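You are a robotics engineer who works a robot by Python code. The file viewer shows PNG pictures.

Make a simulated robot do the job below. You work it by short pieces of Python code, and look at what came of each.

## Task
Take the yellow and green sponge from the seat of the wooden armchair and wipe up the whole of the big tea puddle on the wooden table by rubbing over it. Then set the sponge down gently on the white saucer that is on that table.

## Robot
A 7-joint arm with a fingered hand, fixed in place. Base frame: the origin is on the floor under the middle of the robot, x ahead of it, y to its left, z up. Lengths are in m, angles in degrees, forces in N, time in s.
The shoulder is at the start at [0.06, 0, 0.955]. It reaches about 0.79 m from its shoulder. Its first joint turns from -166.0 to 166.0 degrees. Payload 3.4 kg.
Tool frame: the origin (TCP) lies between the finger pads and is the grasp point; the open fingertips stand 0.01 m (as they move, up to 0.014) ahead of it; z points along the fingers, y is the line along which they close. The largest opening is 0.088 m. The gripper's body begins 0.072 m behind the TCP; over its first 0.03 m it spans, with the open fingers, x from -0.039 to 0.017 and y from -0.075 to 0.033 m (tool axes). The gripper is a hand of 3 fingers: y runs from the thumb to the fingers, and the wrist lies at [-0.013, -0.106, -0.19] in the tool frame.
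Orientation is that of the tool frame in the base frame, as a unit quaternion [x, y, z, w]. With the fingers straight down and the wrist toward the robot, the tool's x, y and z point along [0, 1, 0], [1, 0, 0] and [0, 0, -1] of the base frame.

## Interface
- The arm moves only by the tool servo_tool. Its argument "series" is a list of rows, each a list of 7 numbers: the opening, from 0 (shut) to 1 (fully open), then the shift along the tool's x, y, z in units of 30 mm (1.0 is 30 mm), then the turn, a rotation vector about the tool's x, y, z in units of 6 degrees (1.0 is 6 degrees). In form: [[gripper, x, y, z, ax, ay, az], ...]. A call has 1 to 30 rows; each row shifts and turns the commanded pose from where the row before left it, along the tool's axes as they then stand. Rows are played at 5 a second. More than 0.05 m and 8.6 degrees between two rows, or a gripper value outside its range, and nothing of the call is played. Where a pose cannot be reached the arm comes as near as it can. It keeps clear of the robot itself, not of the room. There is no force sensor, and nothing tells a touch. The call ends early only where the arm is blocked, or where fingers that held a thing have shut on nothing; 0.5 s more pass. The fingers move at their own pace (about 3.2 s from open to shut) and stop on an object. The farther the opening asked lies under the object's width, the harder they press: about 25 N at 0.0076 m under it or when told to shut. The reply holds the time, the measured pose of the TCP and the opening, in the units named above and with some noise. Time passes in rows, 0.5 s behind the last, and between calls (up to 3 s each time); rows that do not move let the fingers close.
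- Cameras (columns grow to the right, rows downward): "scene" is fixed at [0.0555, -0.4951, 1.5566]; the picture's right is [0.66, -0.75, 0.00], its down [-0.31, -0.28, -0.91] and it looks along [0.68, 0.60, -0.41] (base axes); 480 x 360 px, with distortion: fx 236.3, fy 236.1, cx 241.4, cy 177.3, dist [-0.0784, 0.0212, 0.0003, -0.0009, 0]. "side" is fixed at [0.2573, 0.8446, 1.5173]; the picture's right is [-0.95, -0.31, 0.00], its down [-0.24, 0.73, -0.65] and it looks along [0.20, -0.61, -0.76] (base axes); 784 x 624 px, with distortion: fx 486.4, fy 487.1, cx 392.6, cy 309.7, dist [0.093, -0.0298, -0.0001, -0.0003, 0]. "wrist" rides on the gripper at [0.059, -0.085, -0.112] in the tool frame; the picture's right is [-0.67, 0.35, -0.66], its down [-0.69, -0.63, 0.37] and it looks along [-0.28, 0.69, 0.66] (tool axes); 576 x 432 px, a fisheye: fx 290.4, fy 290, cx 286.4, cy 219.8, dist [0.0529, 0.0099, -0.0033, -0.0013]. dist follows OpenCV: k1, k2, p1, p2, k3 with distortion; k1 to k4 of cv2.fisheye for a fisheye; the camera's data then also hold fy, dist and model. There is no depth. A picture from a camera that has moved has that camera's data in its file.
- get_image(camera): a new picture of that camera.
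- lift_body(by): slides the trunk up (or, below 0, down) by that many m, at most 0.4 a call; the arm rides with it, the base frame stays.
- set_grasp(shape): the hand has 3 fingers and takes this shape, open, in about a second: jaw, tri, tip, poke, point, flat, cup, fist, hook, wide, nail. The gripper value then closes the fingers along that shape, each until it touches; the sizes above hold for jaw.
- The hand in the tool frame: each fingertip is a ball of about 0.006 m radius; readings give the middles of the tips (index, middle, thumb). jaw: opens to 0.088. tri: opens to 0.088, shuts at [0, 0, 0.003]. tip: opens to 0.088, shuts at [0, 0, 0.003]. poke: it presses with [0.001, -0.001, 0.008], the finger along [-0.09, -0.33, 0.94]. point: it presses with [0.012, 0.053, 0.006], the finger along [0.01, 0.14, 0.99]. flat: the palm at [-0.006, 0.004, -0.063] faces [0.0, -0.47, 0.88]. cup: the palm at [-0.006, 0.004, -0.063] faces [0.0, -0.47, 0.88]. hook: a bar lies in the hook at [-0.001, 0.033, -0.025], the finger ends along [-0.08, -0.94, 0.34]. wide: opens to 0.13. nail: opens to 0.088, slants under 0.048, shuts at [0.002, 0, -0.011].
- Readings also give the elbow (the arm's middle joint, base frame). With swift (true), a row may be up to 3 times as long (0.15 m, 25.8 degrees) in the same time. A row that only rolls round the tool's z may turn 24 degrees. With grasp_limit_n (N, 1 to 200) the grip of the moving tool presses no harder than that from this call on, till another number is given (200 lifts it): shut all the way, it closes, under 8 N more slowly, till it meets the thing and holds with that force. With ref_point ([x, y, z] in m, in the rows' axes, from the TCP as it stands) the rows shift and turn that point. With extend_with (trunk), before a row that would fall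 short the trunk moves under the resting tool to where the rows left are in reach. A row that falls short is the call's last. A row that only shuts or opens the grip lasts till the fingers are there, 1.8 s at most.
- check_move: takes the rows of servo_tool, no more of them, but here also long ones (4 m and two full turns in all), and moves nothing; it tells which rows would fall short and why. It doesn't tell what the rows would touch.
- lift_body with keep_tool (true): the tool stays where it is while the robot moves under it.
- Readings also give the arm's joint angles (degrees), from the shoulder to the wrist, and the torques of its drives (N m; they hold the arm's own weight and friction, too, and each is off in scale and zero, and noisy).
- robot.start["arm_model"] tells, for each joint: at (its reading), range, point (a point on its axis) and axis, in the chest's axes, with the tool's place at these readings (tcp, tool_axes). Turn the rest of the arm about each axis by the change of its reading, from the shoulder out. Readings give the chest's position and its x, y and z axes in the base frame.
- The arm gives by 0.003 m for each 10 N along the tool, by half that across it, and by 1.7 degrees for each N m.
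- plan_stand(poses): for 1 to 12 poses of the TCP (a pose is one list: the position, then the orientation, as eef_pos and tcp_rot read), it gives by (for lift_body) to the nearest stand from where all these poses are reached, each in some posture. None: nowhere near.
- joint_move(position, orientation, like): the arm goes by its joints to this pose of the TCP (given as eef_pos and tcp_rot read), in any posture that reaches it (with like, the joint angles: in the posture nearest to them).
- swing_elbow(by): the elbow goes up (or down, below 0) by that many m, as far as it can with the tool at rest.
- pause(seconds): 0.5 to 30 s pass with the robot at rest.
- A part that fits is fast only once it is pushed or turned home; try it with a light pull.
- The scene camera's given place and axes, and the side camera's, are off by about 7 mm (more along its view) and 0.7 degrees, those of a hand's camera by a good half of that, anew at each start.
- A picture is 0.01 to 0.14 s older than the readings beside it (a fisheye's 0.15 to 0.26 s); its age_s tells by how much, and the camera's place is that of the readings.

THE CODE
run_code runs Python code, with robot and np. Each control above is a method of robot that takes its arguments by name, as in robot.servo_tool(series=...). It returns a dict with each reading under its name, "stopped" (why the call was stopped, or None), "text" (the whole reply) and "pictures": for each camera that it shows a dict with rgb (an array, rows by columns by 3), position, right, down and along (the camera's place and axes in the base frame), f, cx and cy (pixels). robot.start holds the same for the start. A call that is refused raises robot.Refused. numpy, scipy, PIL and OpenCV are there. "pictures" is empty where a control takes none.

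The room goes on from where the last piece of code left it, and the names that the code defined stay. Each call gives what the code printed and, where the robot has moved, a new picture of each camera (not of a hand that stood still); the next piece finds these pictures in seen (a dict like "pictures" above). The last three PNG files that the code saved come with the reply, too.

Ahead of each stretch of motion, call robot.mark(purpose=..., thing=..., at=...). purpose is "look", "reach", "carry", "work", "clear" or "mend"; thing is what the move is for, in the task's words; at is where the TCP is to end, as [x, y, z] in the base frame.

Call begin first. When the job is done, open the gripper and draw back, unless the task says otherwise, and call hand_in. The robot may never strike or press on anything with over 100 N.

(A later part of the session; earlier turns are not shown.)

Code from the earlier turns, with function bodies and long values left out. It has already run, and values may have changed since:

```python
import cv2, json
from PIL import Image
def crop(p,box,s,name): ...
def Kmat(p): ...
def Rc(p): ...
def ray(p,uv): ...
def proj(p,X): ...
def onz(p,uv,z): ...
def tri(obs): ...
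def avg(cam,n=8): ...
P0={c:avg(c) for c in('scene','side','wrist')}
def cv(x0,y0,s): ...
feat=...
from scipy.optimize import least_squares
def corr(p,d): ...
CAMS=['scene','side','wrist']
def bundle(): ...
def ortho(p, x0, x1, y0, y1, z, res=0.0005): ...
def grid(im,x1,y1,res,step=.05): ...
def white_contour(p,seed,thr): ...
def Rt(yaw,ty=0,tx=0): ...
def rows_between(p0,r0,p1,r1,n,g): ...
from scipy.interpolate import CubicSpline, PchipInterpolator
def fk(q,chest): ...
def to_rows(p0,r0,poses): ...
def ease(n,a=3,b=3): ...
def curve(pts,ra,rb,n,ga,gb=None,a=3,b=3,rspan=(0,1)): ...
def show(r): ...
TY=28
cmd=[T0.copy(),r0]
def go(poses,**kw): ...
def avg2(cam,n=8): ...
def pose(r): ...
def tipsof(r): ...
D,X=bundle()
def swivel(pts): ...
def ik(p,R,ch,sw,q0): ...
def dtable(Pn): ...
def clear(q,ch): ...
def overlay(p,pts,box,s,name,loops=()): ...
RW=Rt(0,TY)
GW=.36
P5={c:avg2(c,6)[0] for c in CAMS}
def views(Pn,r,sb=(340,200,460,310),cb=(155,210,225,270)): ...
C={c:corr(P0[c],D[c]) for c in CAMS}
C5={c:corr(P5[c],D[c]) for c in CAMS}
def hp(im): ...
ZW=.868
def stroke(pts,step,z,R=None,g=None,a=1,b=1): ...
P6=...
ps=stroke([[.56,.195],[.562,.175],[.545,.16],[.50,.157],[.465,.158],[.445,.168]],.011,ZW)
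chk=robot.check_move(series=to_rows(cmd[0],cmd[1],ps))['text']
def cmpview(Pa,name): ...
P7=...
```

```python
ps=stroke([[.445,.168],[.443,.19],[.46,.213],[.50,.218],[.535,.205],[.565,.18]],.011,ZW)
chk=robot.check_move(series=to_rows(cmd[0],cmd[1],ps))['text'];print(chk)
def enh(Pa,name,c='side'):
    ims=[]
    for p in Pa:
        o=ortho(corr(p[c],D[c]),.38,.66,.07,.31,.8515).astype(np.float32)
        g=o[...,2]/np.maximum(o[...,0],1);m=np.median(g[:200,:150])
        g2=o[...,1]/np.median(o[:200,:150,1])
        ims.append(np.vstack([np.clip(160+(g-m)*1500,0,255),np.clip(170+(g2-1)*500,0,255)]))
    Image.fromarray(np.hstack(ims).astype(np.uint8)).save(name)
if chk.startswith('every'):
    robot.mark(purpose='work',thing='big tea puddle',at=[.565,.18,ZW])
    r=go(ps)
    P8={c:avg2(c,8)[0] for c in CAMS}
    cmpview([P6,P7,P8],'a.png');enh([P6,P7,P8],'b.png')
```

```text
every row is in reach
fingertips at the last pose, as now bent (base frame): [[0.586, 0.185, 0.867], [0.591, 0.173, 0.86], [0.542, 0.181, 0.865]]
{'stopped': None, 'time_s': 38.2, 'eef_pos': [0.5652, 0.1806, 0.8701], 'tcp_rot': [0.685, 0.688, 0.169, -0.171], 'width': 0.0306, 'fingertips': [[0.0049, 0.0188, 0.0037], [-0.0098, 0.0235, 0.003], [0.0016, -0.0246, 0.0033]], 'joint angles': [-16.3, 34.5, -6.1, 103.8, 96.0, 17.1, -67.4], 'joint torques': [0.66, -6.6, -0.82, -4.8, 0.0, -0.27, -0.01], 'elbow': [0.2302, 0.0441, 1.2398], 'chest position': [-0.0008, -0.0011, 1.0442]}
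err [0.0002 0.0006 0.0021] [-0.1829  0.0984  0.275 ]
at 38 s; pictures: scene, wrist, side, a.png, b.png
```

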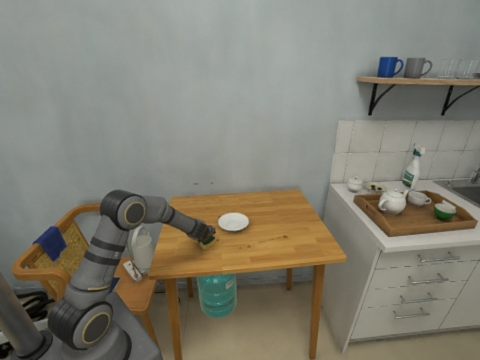

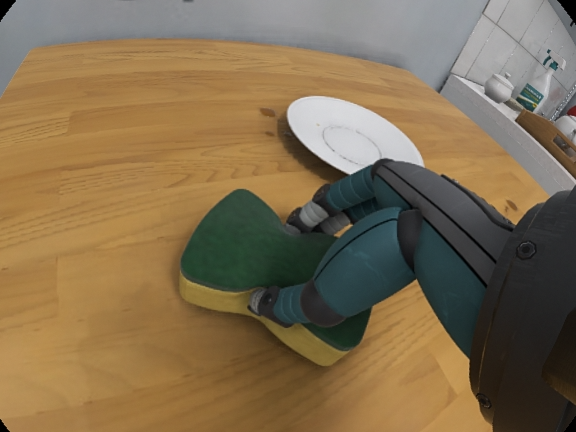

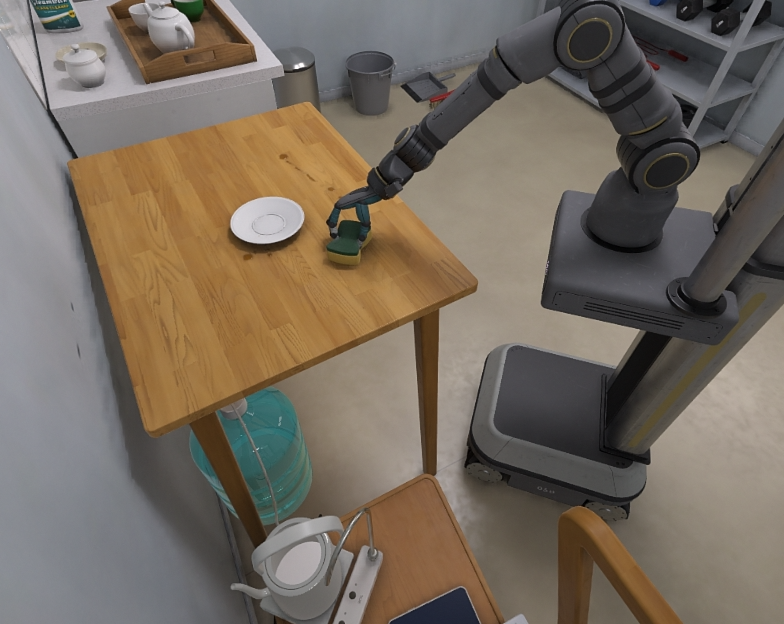

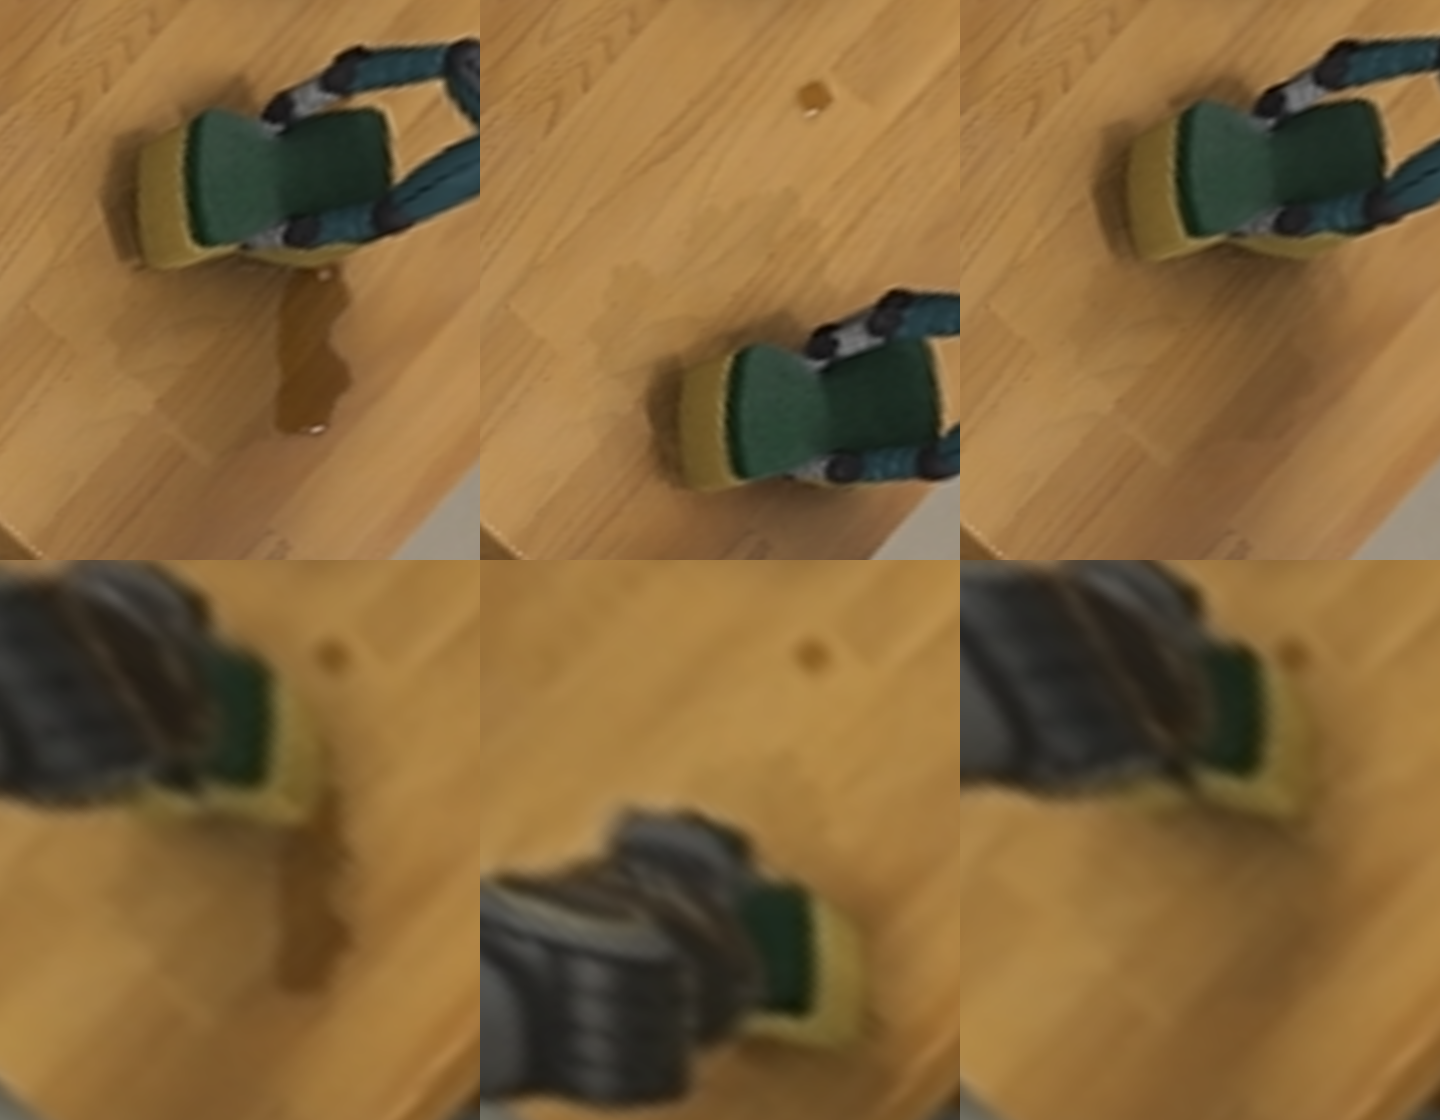

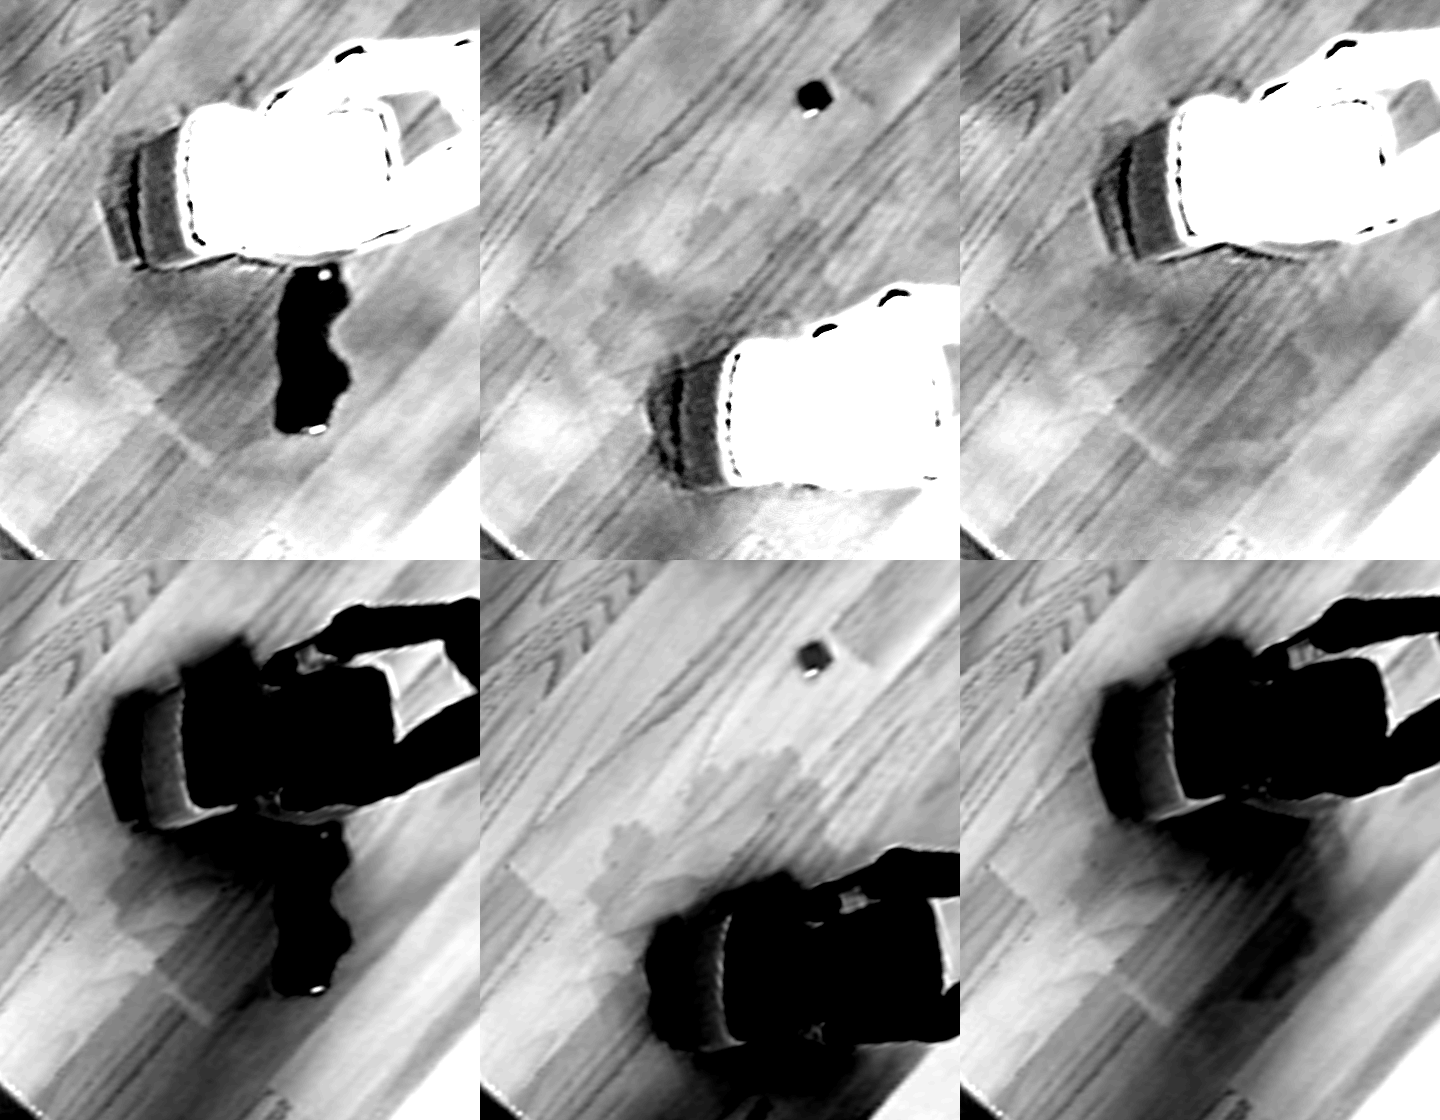

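```python
O=[ortho(corr(p['side'],D['side']),.38,.66,.07,.31,.8515).astype(np.float32) for p in(P0,P6,P7,P8)]
def lr(a,b):
    x=np.log(a.sum(2)+1)-np.log(b.sum(2)+1);x=cv2.GaussianBlur(x,(0,0),2);return x-np.median(x[:150,:100])
ims=[lr(O[2],O[1]),lr(O[3],O[1]),lr(O[3],O[2])]
Image.fromarray(np.clip(128+np.hstack(ims)*1200,0,255).astype(np.uint8)).save('a.png')
for o in O[1:]: print((o[335:350,80:160].sum(2).mean(0).reshape(-1,5).mean(1)/o[335:350,80:100].sum(2).mean()).round(3))
pics=[(corr(P0['side'],D['side']),feat['sau']['side']),(corr(P0['wrist'],D['wrist']),feat['sau']['wrist']),(corr(P7['wrist'],D['wrist']),(360,95))]
cs=[white_contour(p,s,125) for p,s in pics]
f=lambda x:np.concatenate([np.linalg.norm(onz(p,c,x[2])[:,:2]-x[:2],axis=1)-x[3] for (p,_),c in zip(pics,cs)])
s=least_squares(f,[.74,.17,.87,.07]); print('saucer',s.x,s.fun.std());SA=s.x
circ=lambda rr,z:[[SA[0]+rr*np.cos(a),SA[1]+rr*np.sin(a),z] for a in np.linspace(0,2*np.pi,40)]
overlay(pics[2][0],[],(290,55,425,150),9,'b.png',[circ(SA[3],SA[2]),circ(.034,.8575)])
```

```text
[1.004 1.007 1.002 0.987 0.971 0.966 0.938 0.904 0.878 0.866 0.862 0.869 0.862 0.866 0.881 0.89 ]
[1.002 1.002 1.002 0.994 0.981 0.982 0.964 0.941 0.921 0.907 0.914 0.929 0.922 0.929 0.937 0.941]
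[1.007 1.008 0.999 0.985 0.966 0.964 0.946 0.927 0.908 0.9   0.898 0.91  0.909 0.916 0.925 0.929]
saucer [0.746  0.1694 0.8714 0.0749] 0.0005898226974848267
at 38 s; pictures: a.png, b.png
```

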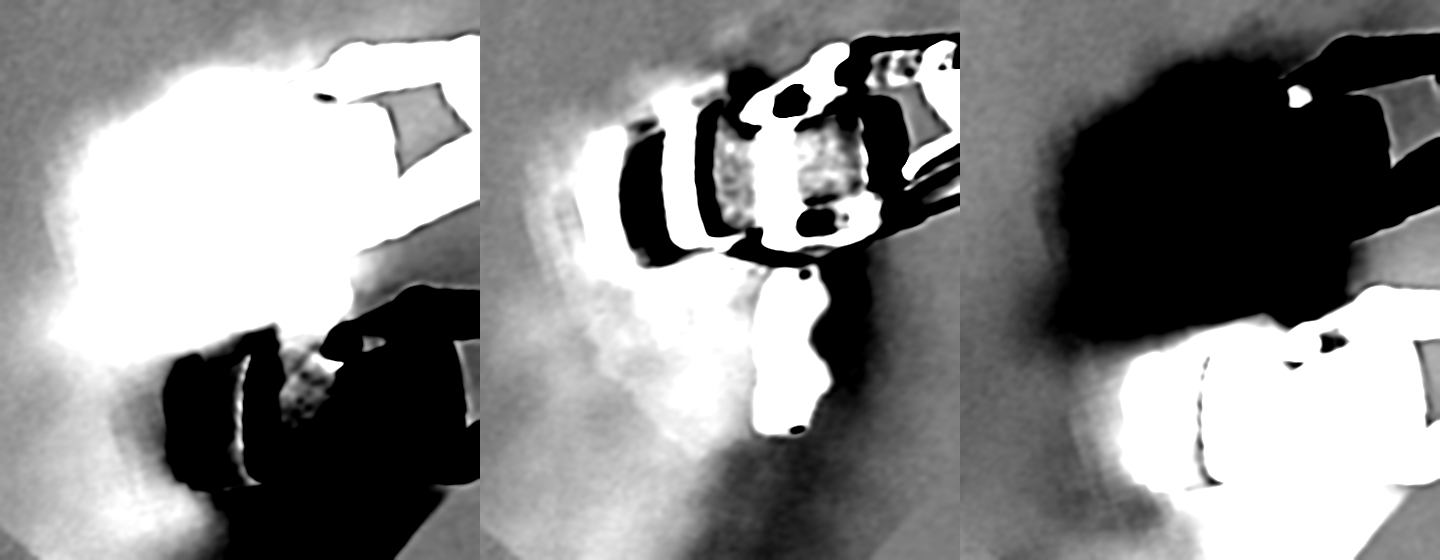

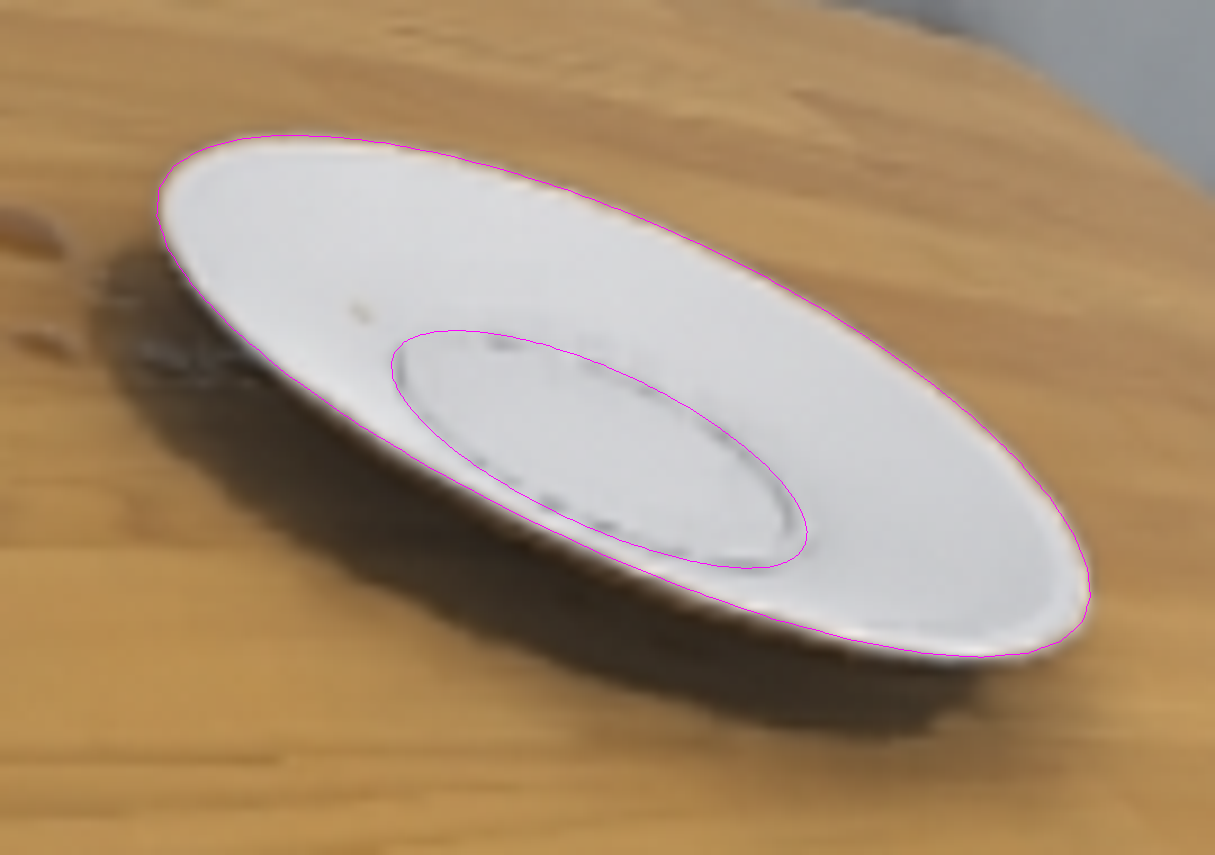

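```python
RP=Rt(-29,TY);PP=np.array([.7445,.169,.8805])
ps=curve([cmd[0],[.575,.179,.895],[.63,.176,.922],[.71,.171,.92],[.7445,.169,.898]],cmd[1],RP,12,GW,a=2,b=3,rspan=(.12,.9))
chk=robot.check_move(series=to_rows(cmd[0],cmd[1],ps+[(PP,RP,GW)]))['text'];print(chk)
if chk.startswith('every'):
    robot.mark(purpose='carry',thing='yellow and green sponge',at=PP.tolist())
    r=go(ps)
    P9={c:avg2(c,6)[0] for c in CAMS}
    views(P9,r,(215,150,335,260),(200,195,270,245))
    cmpview([P0,P7,P9],'c.png')
```

```text
every row is in reach
fingertips at the last pose, as now bent (base frame): [[0.765, 0.165, 0.878], [0.762, 0.151, 0.873], [0.726, 0.182, 0.877]]
{'stopped': None, 'time_s': 41.2, 'eef_pos': [0.7438, 0.171, 0.8958], 'tcp_rot': [0.838, 0.49, 0.207, -0.122], 'width': 0.0319, 'fingertips': [[0.0049, 0.0187, 0.0029], [-0.0087, 0.0237, 0.0028], [0.0, -0.0233, 0.0032]], 'joint angles': [-30.0, 74.0, -49.1, 39.7, 50.1, 34.1, 37.9], 'joint torques': [-0.62, -11.29, -1.99, -4.29, 0.12, -0.69, 0.02], 'elbow': [0.295, 0.1088, 1.0949], 'chest position': [0.0011, 0.0021, 1.0444]}
err [-0.0007  0.002  -0.0022] [-0.1257  0.1759 -0.3451]
at 41 s; pictures: scene, wrist, side, a.png, b.png, c.png
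```

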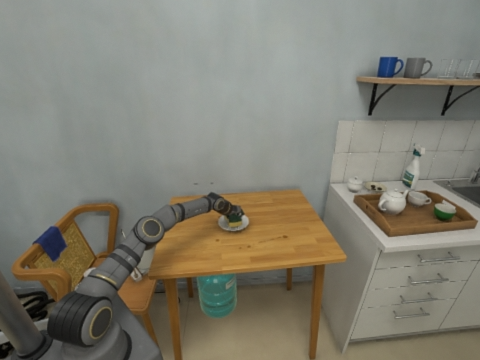

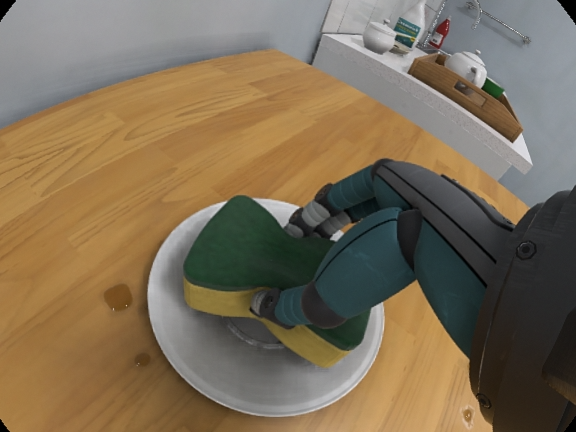

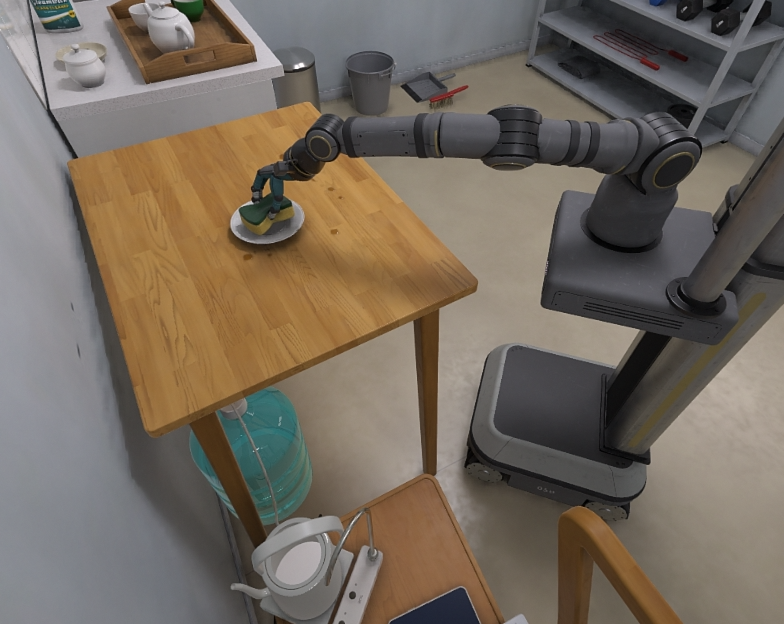

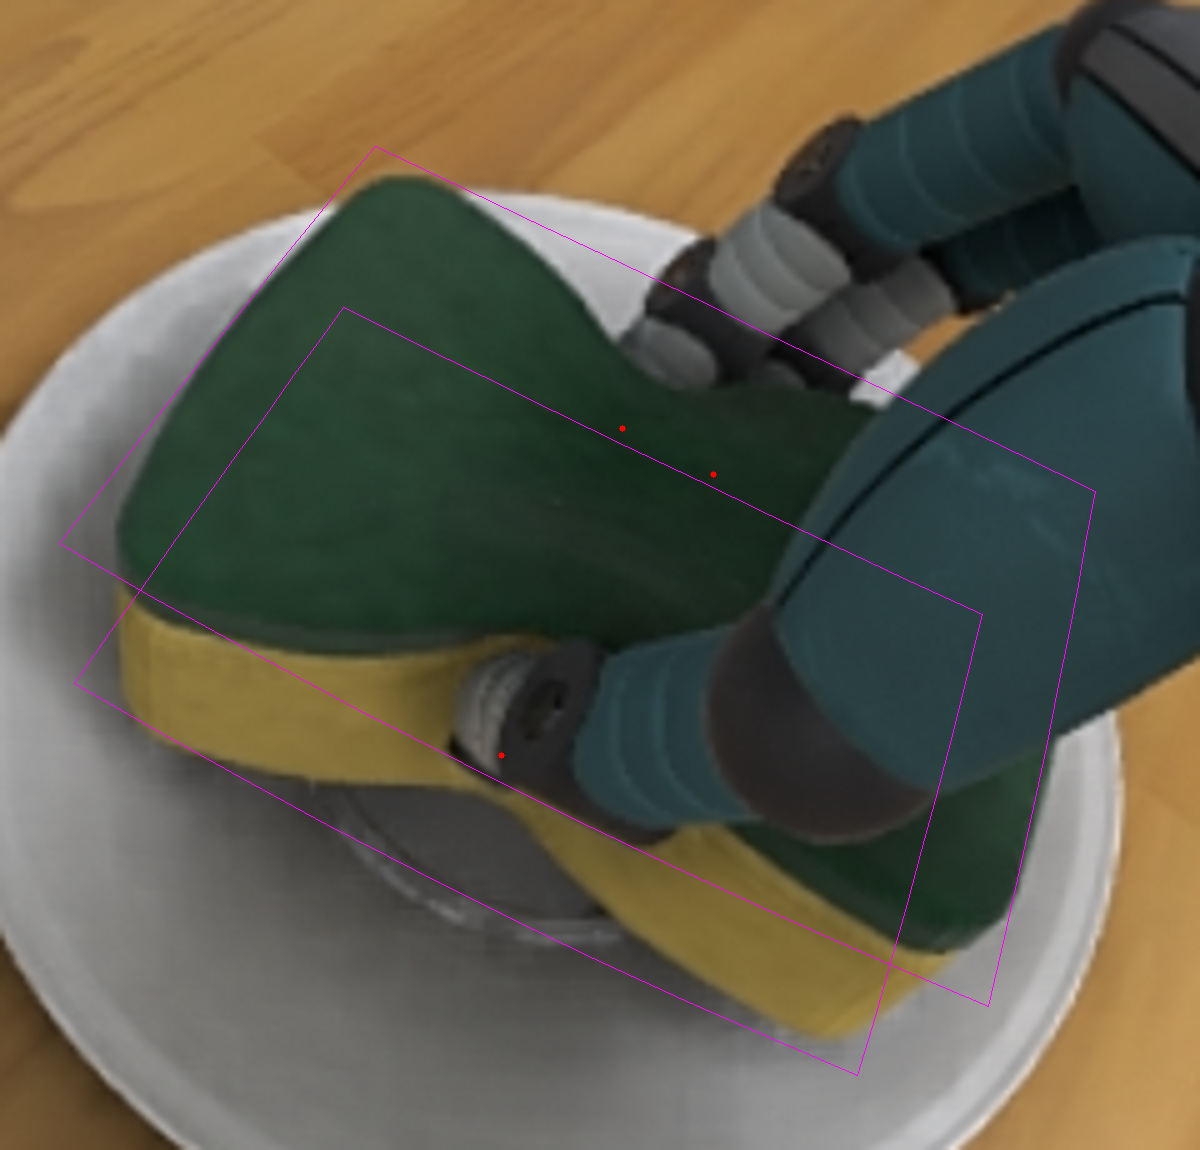

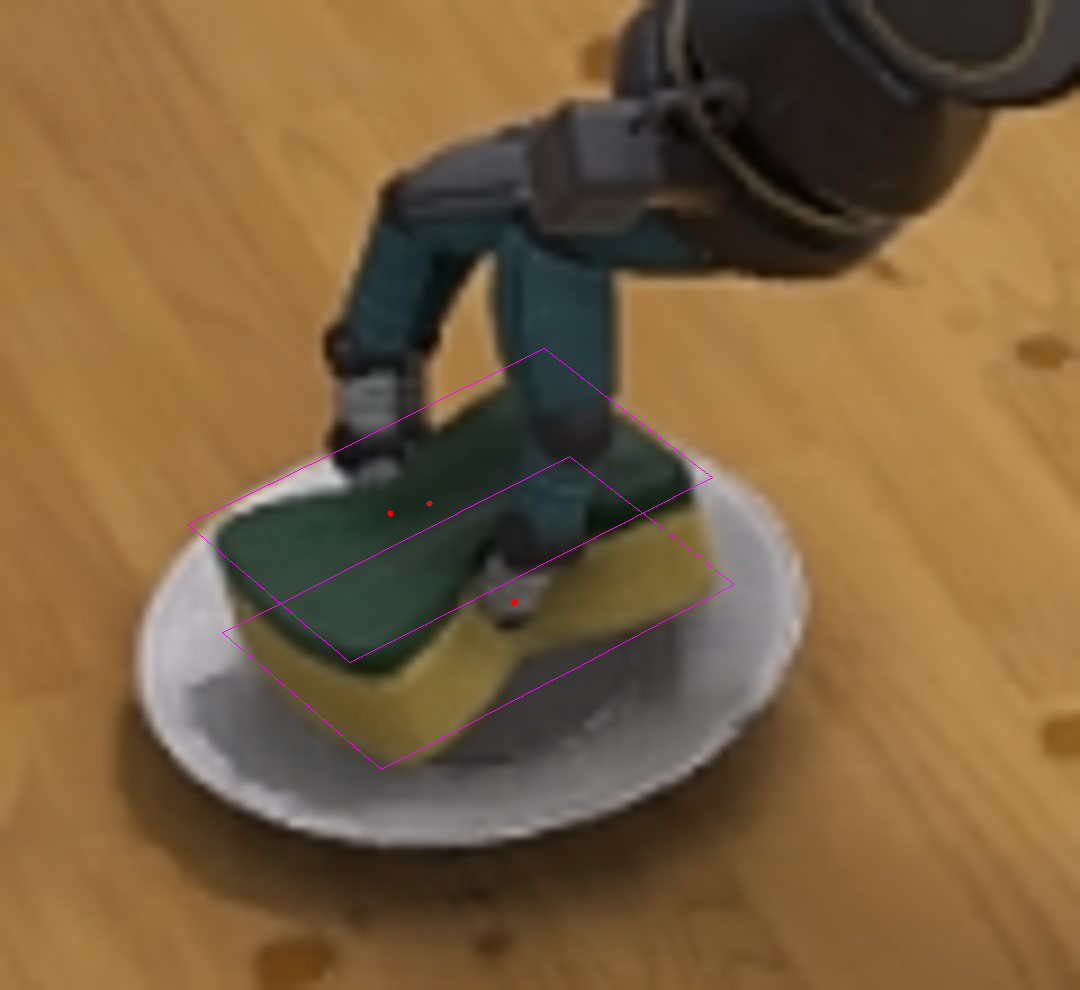

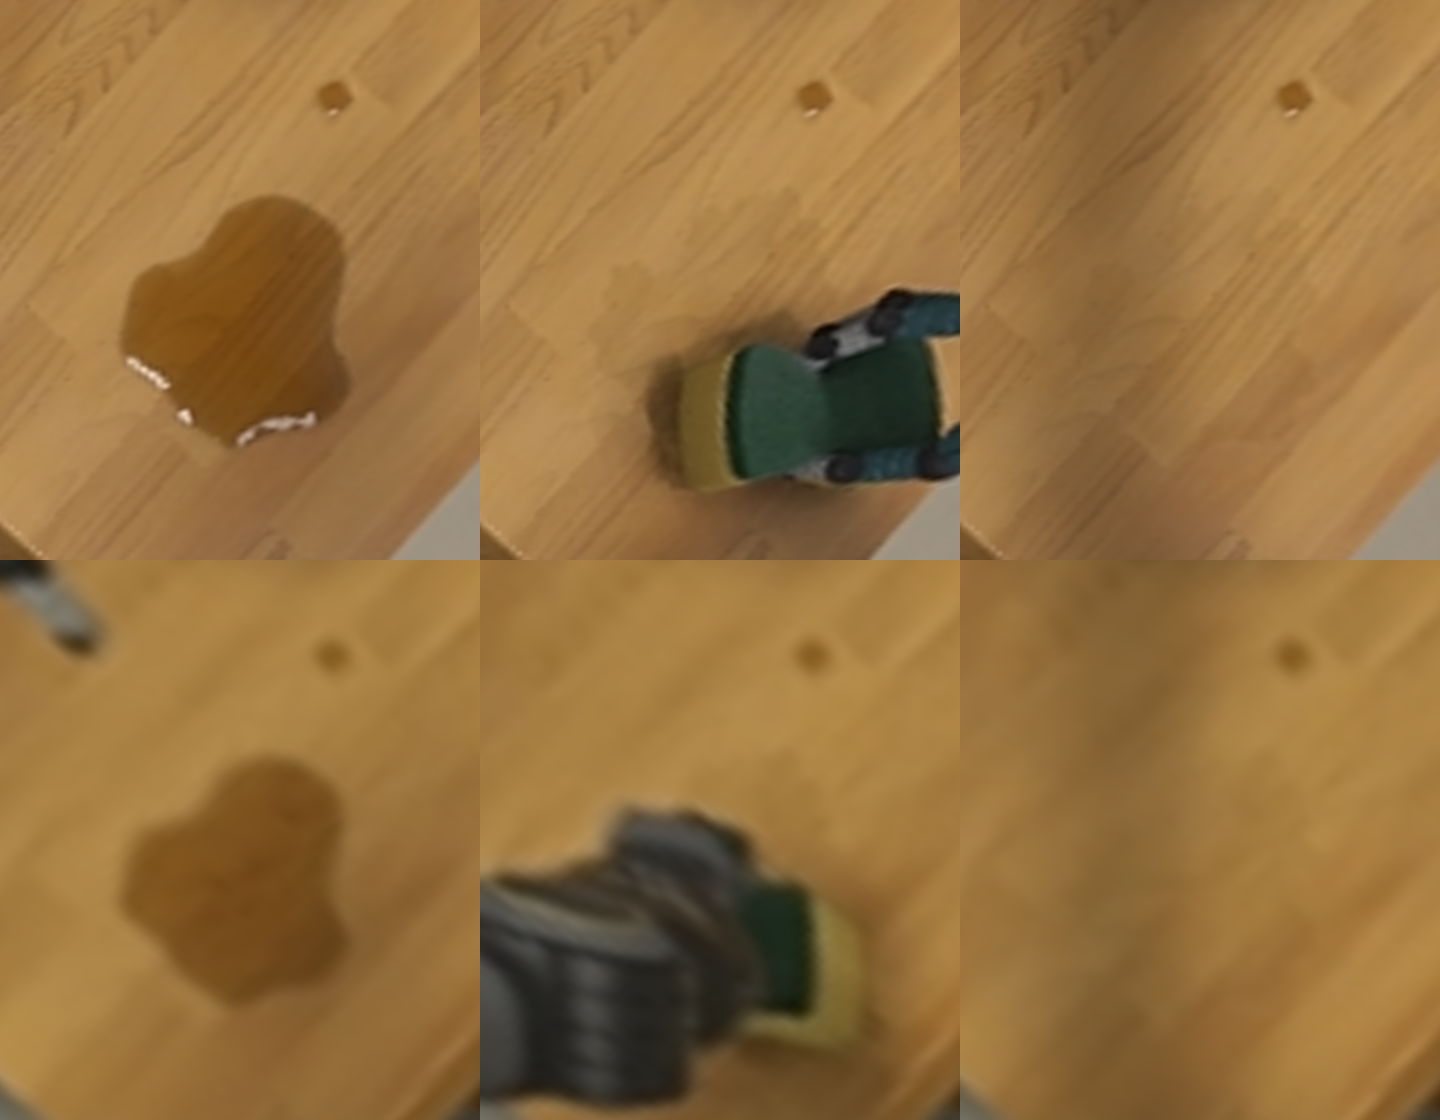

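```python
PP=np.array([.7455,.1685,.8825])
robot.mark(purpose='carry',thing='yellow and green sponge',at=PP.tolist())
r=go(curve([cmd[0],PP],RP,RP,5,GW,a=0,b=3))
P10={c:avg2(c,4)[0] for c in CAMS}
views(P10,r,(215,150,335,260),(200,195,270,245))
```

```text
{'stopped': None, 'time_s': 42.9, 'eef_pos': [0.7455, 0.1665, 0.8814], 'tcp_rot': [0.837, 0.491, 0.207, -0.121], 'width': 0.0332, 'fingertips': [[0.0047, 0.0205, 0.0032], [-0.0087, 0.0237, 0.0028], [-0.0009, -0.0244, 0.0028]], 'joint angles': [-29.2, 75.5, -48.2, 39.1, 50.4, 32.7, 37.4], 'joint torques': [-0.04, -10.53, -2.31, -3.98, -0.04, -0.52, 0.05], 'elbow': [0.2976, 0.1034, 1.0881], 'chest position': [0.0011, 0.0021, 1.0444]}
err [ 0.     -0.002  -0.0011] [-0.2314  0.0816 -0.2169]
at 43 s; pictures: scene, wrist, side, a.png, b.png, c.png
```

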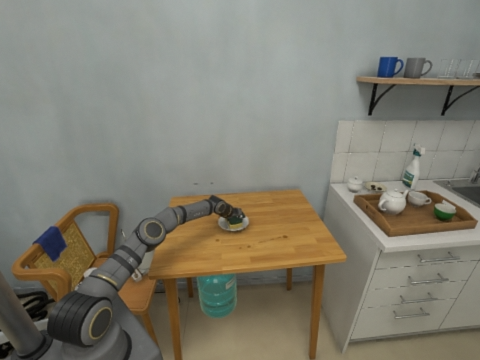

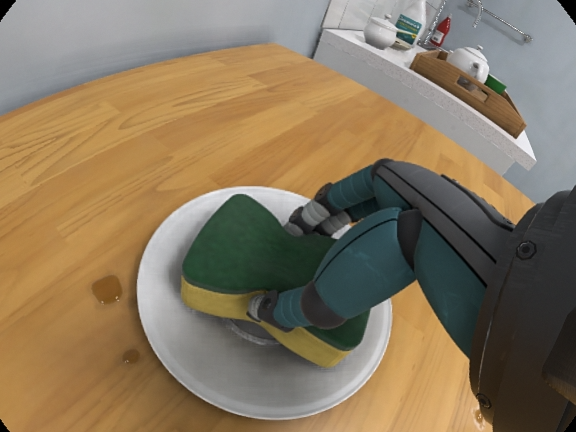

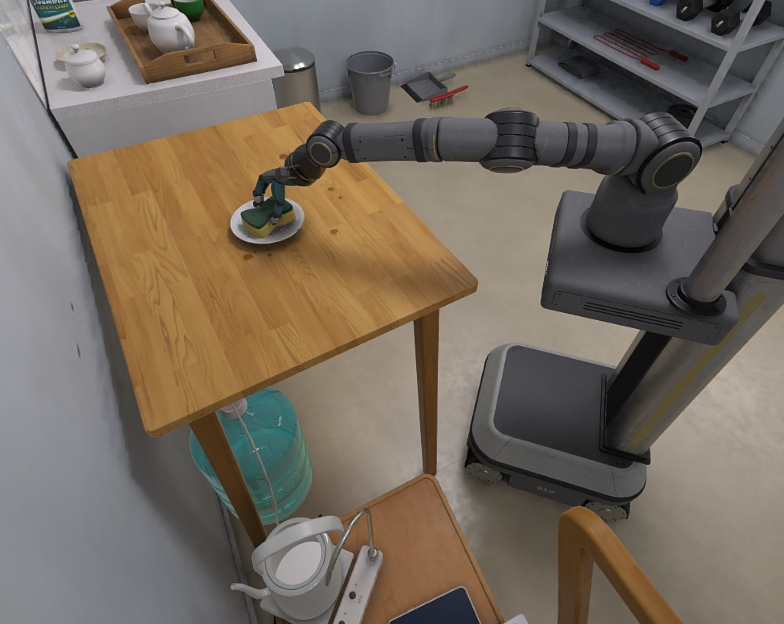

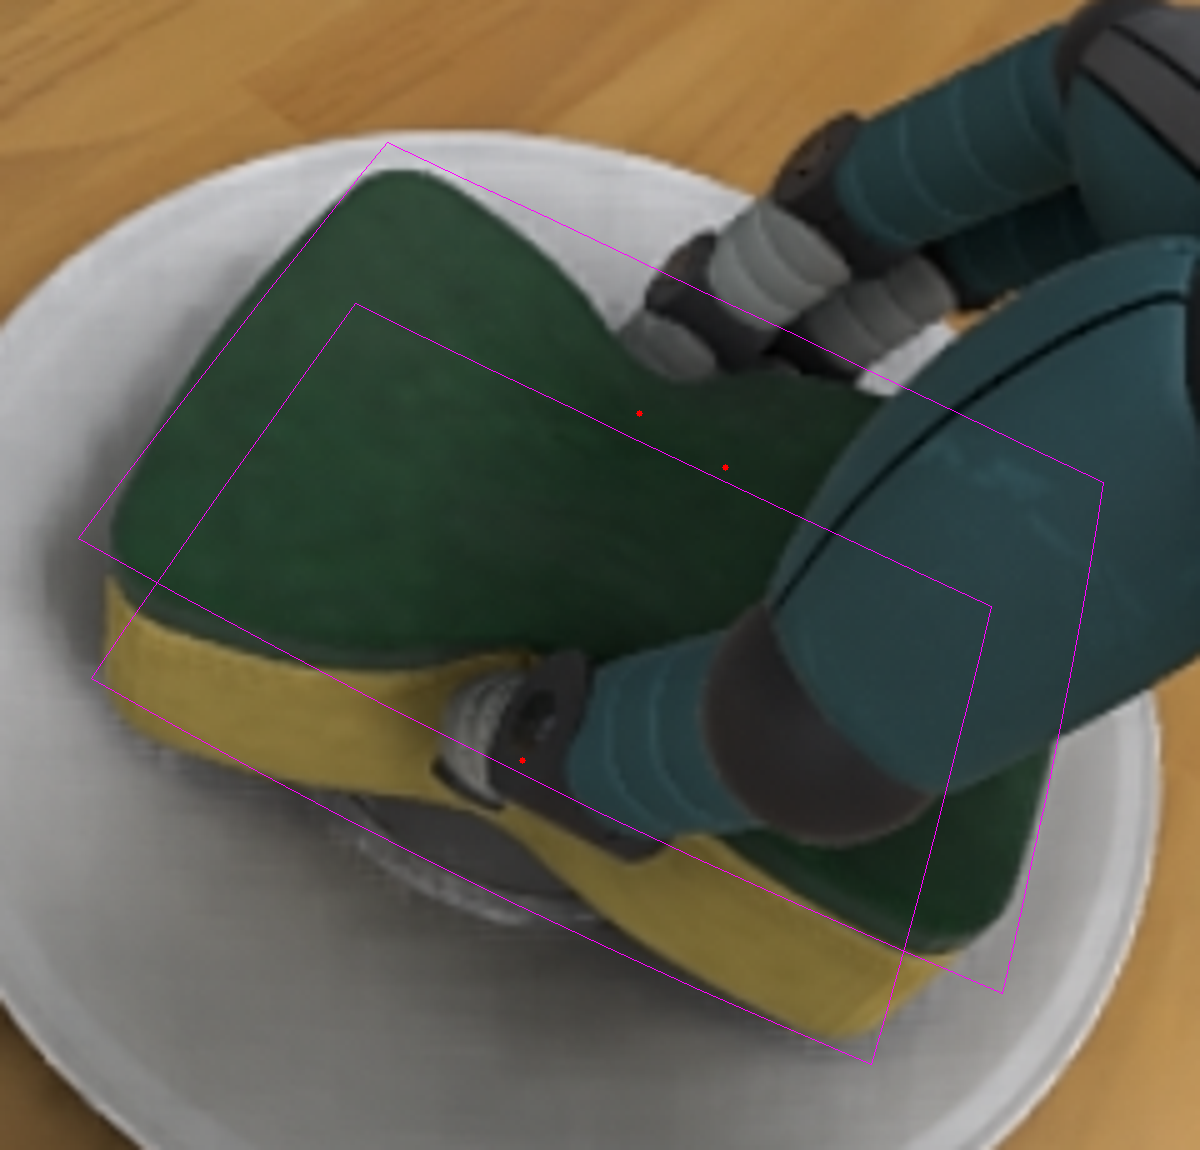

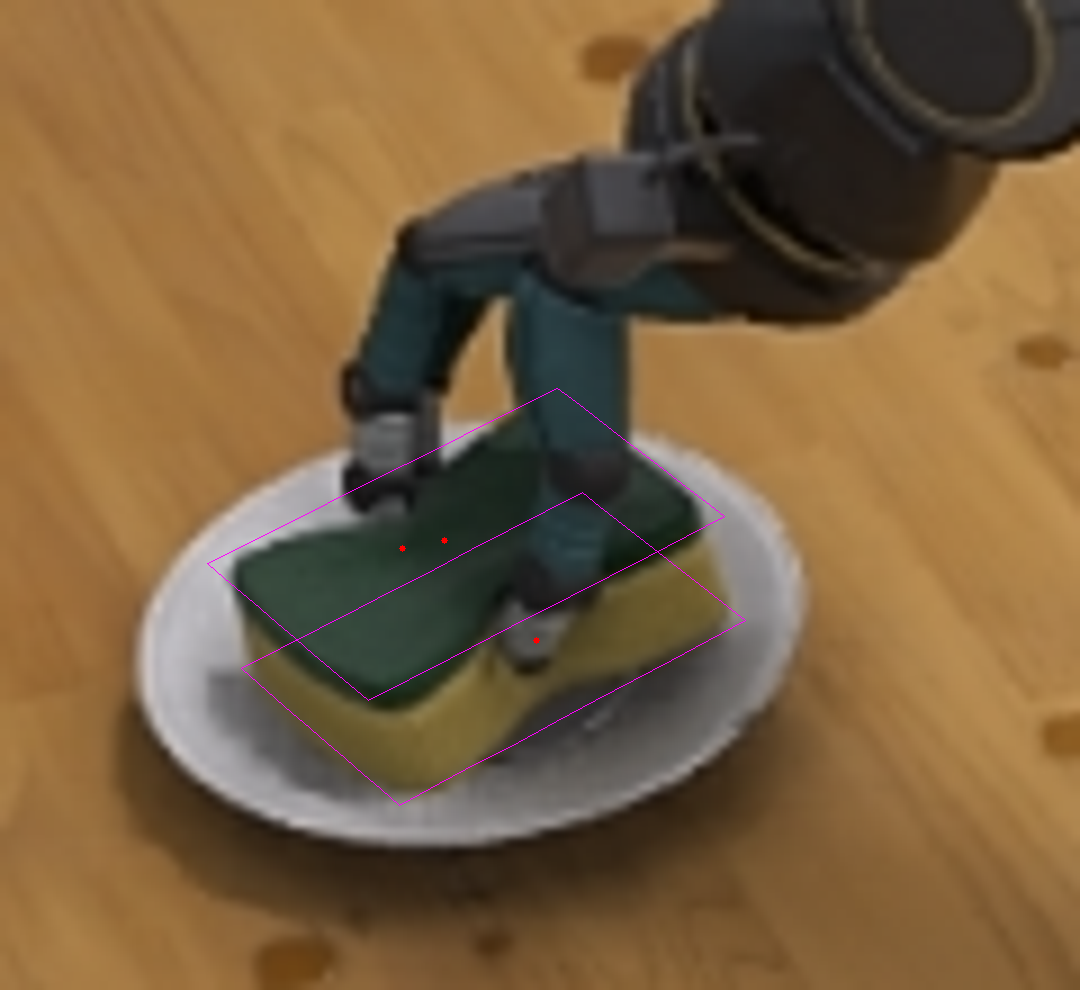

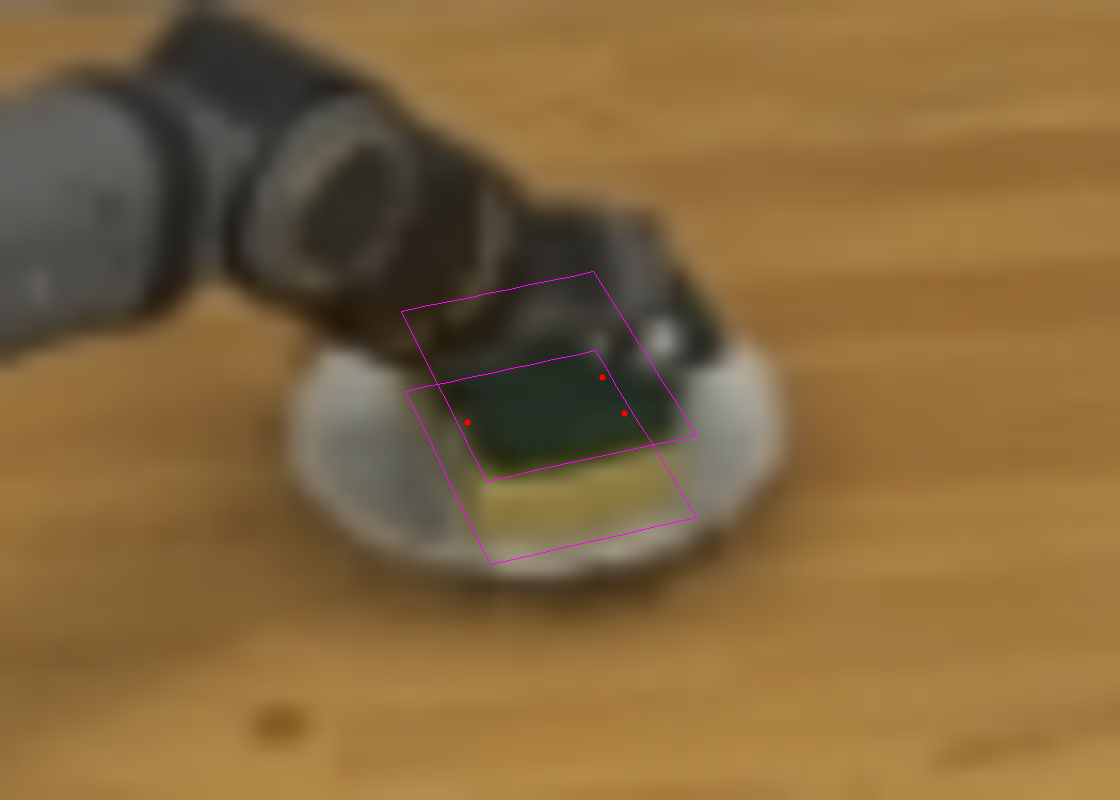

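```python
PE=np.array([.63,.135,1.02]);PL=PP-[0,0,.0008]
robot.mark(purpose='clear',thing='yellow and green sponge',at=PE.tolist())
ps=[(PL,RP,.42),(PL,RP,.92)]+curve([PL,[.744,.168,.925],[.71,.158,.975],PE],RP,RP,10,.95,1.0,a=3,b=2)
r=go(ps)
P11={c:avg2(c,6)[0] for c in CAMS}
crop(P11['side'],(200,130,500,330),4,'a.png')
cmpview([P0,P9,P11],'b.png')
Image.fromarray(np.hstack([cv2.resize(p['side']['rgb'][460:624,220:560],None,fx=2,fy=2) for p in(P0,P11)])).save('c.png')
```

```text
{'stopped': None, 'time_s': 46.9, 'eef_pos': [0.6328, 0.1359, 1.019], 'tcp_rot': [0.837, 0.492, 0.207, -0.12], 'width': 0.0822, 'fingertips': [[0.0049, 0.0491, 0.0027], [-0.009, 0.05, 0.0039], [0.0, -0.0497, 0.0005]], 'joint angles': [-53.1, 36.6, -56.4, 87.0, 45.1, 29.4, 22.1], 'joint torques': [-0.46, -7.03, -2.4, -5.78, 0.05, -0.43, 0.09], 'elbow': [0.1848, 0.1215, 1.2426], 'chest position': [0.0008, 0.002, 1.0439]}
err [ 0.0028  0.0009 -0.001 ] [-0.351   0.011  -0.1449]
at 47 s; pictures: scene, wrist, side, a.png, b.png, c.png
```

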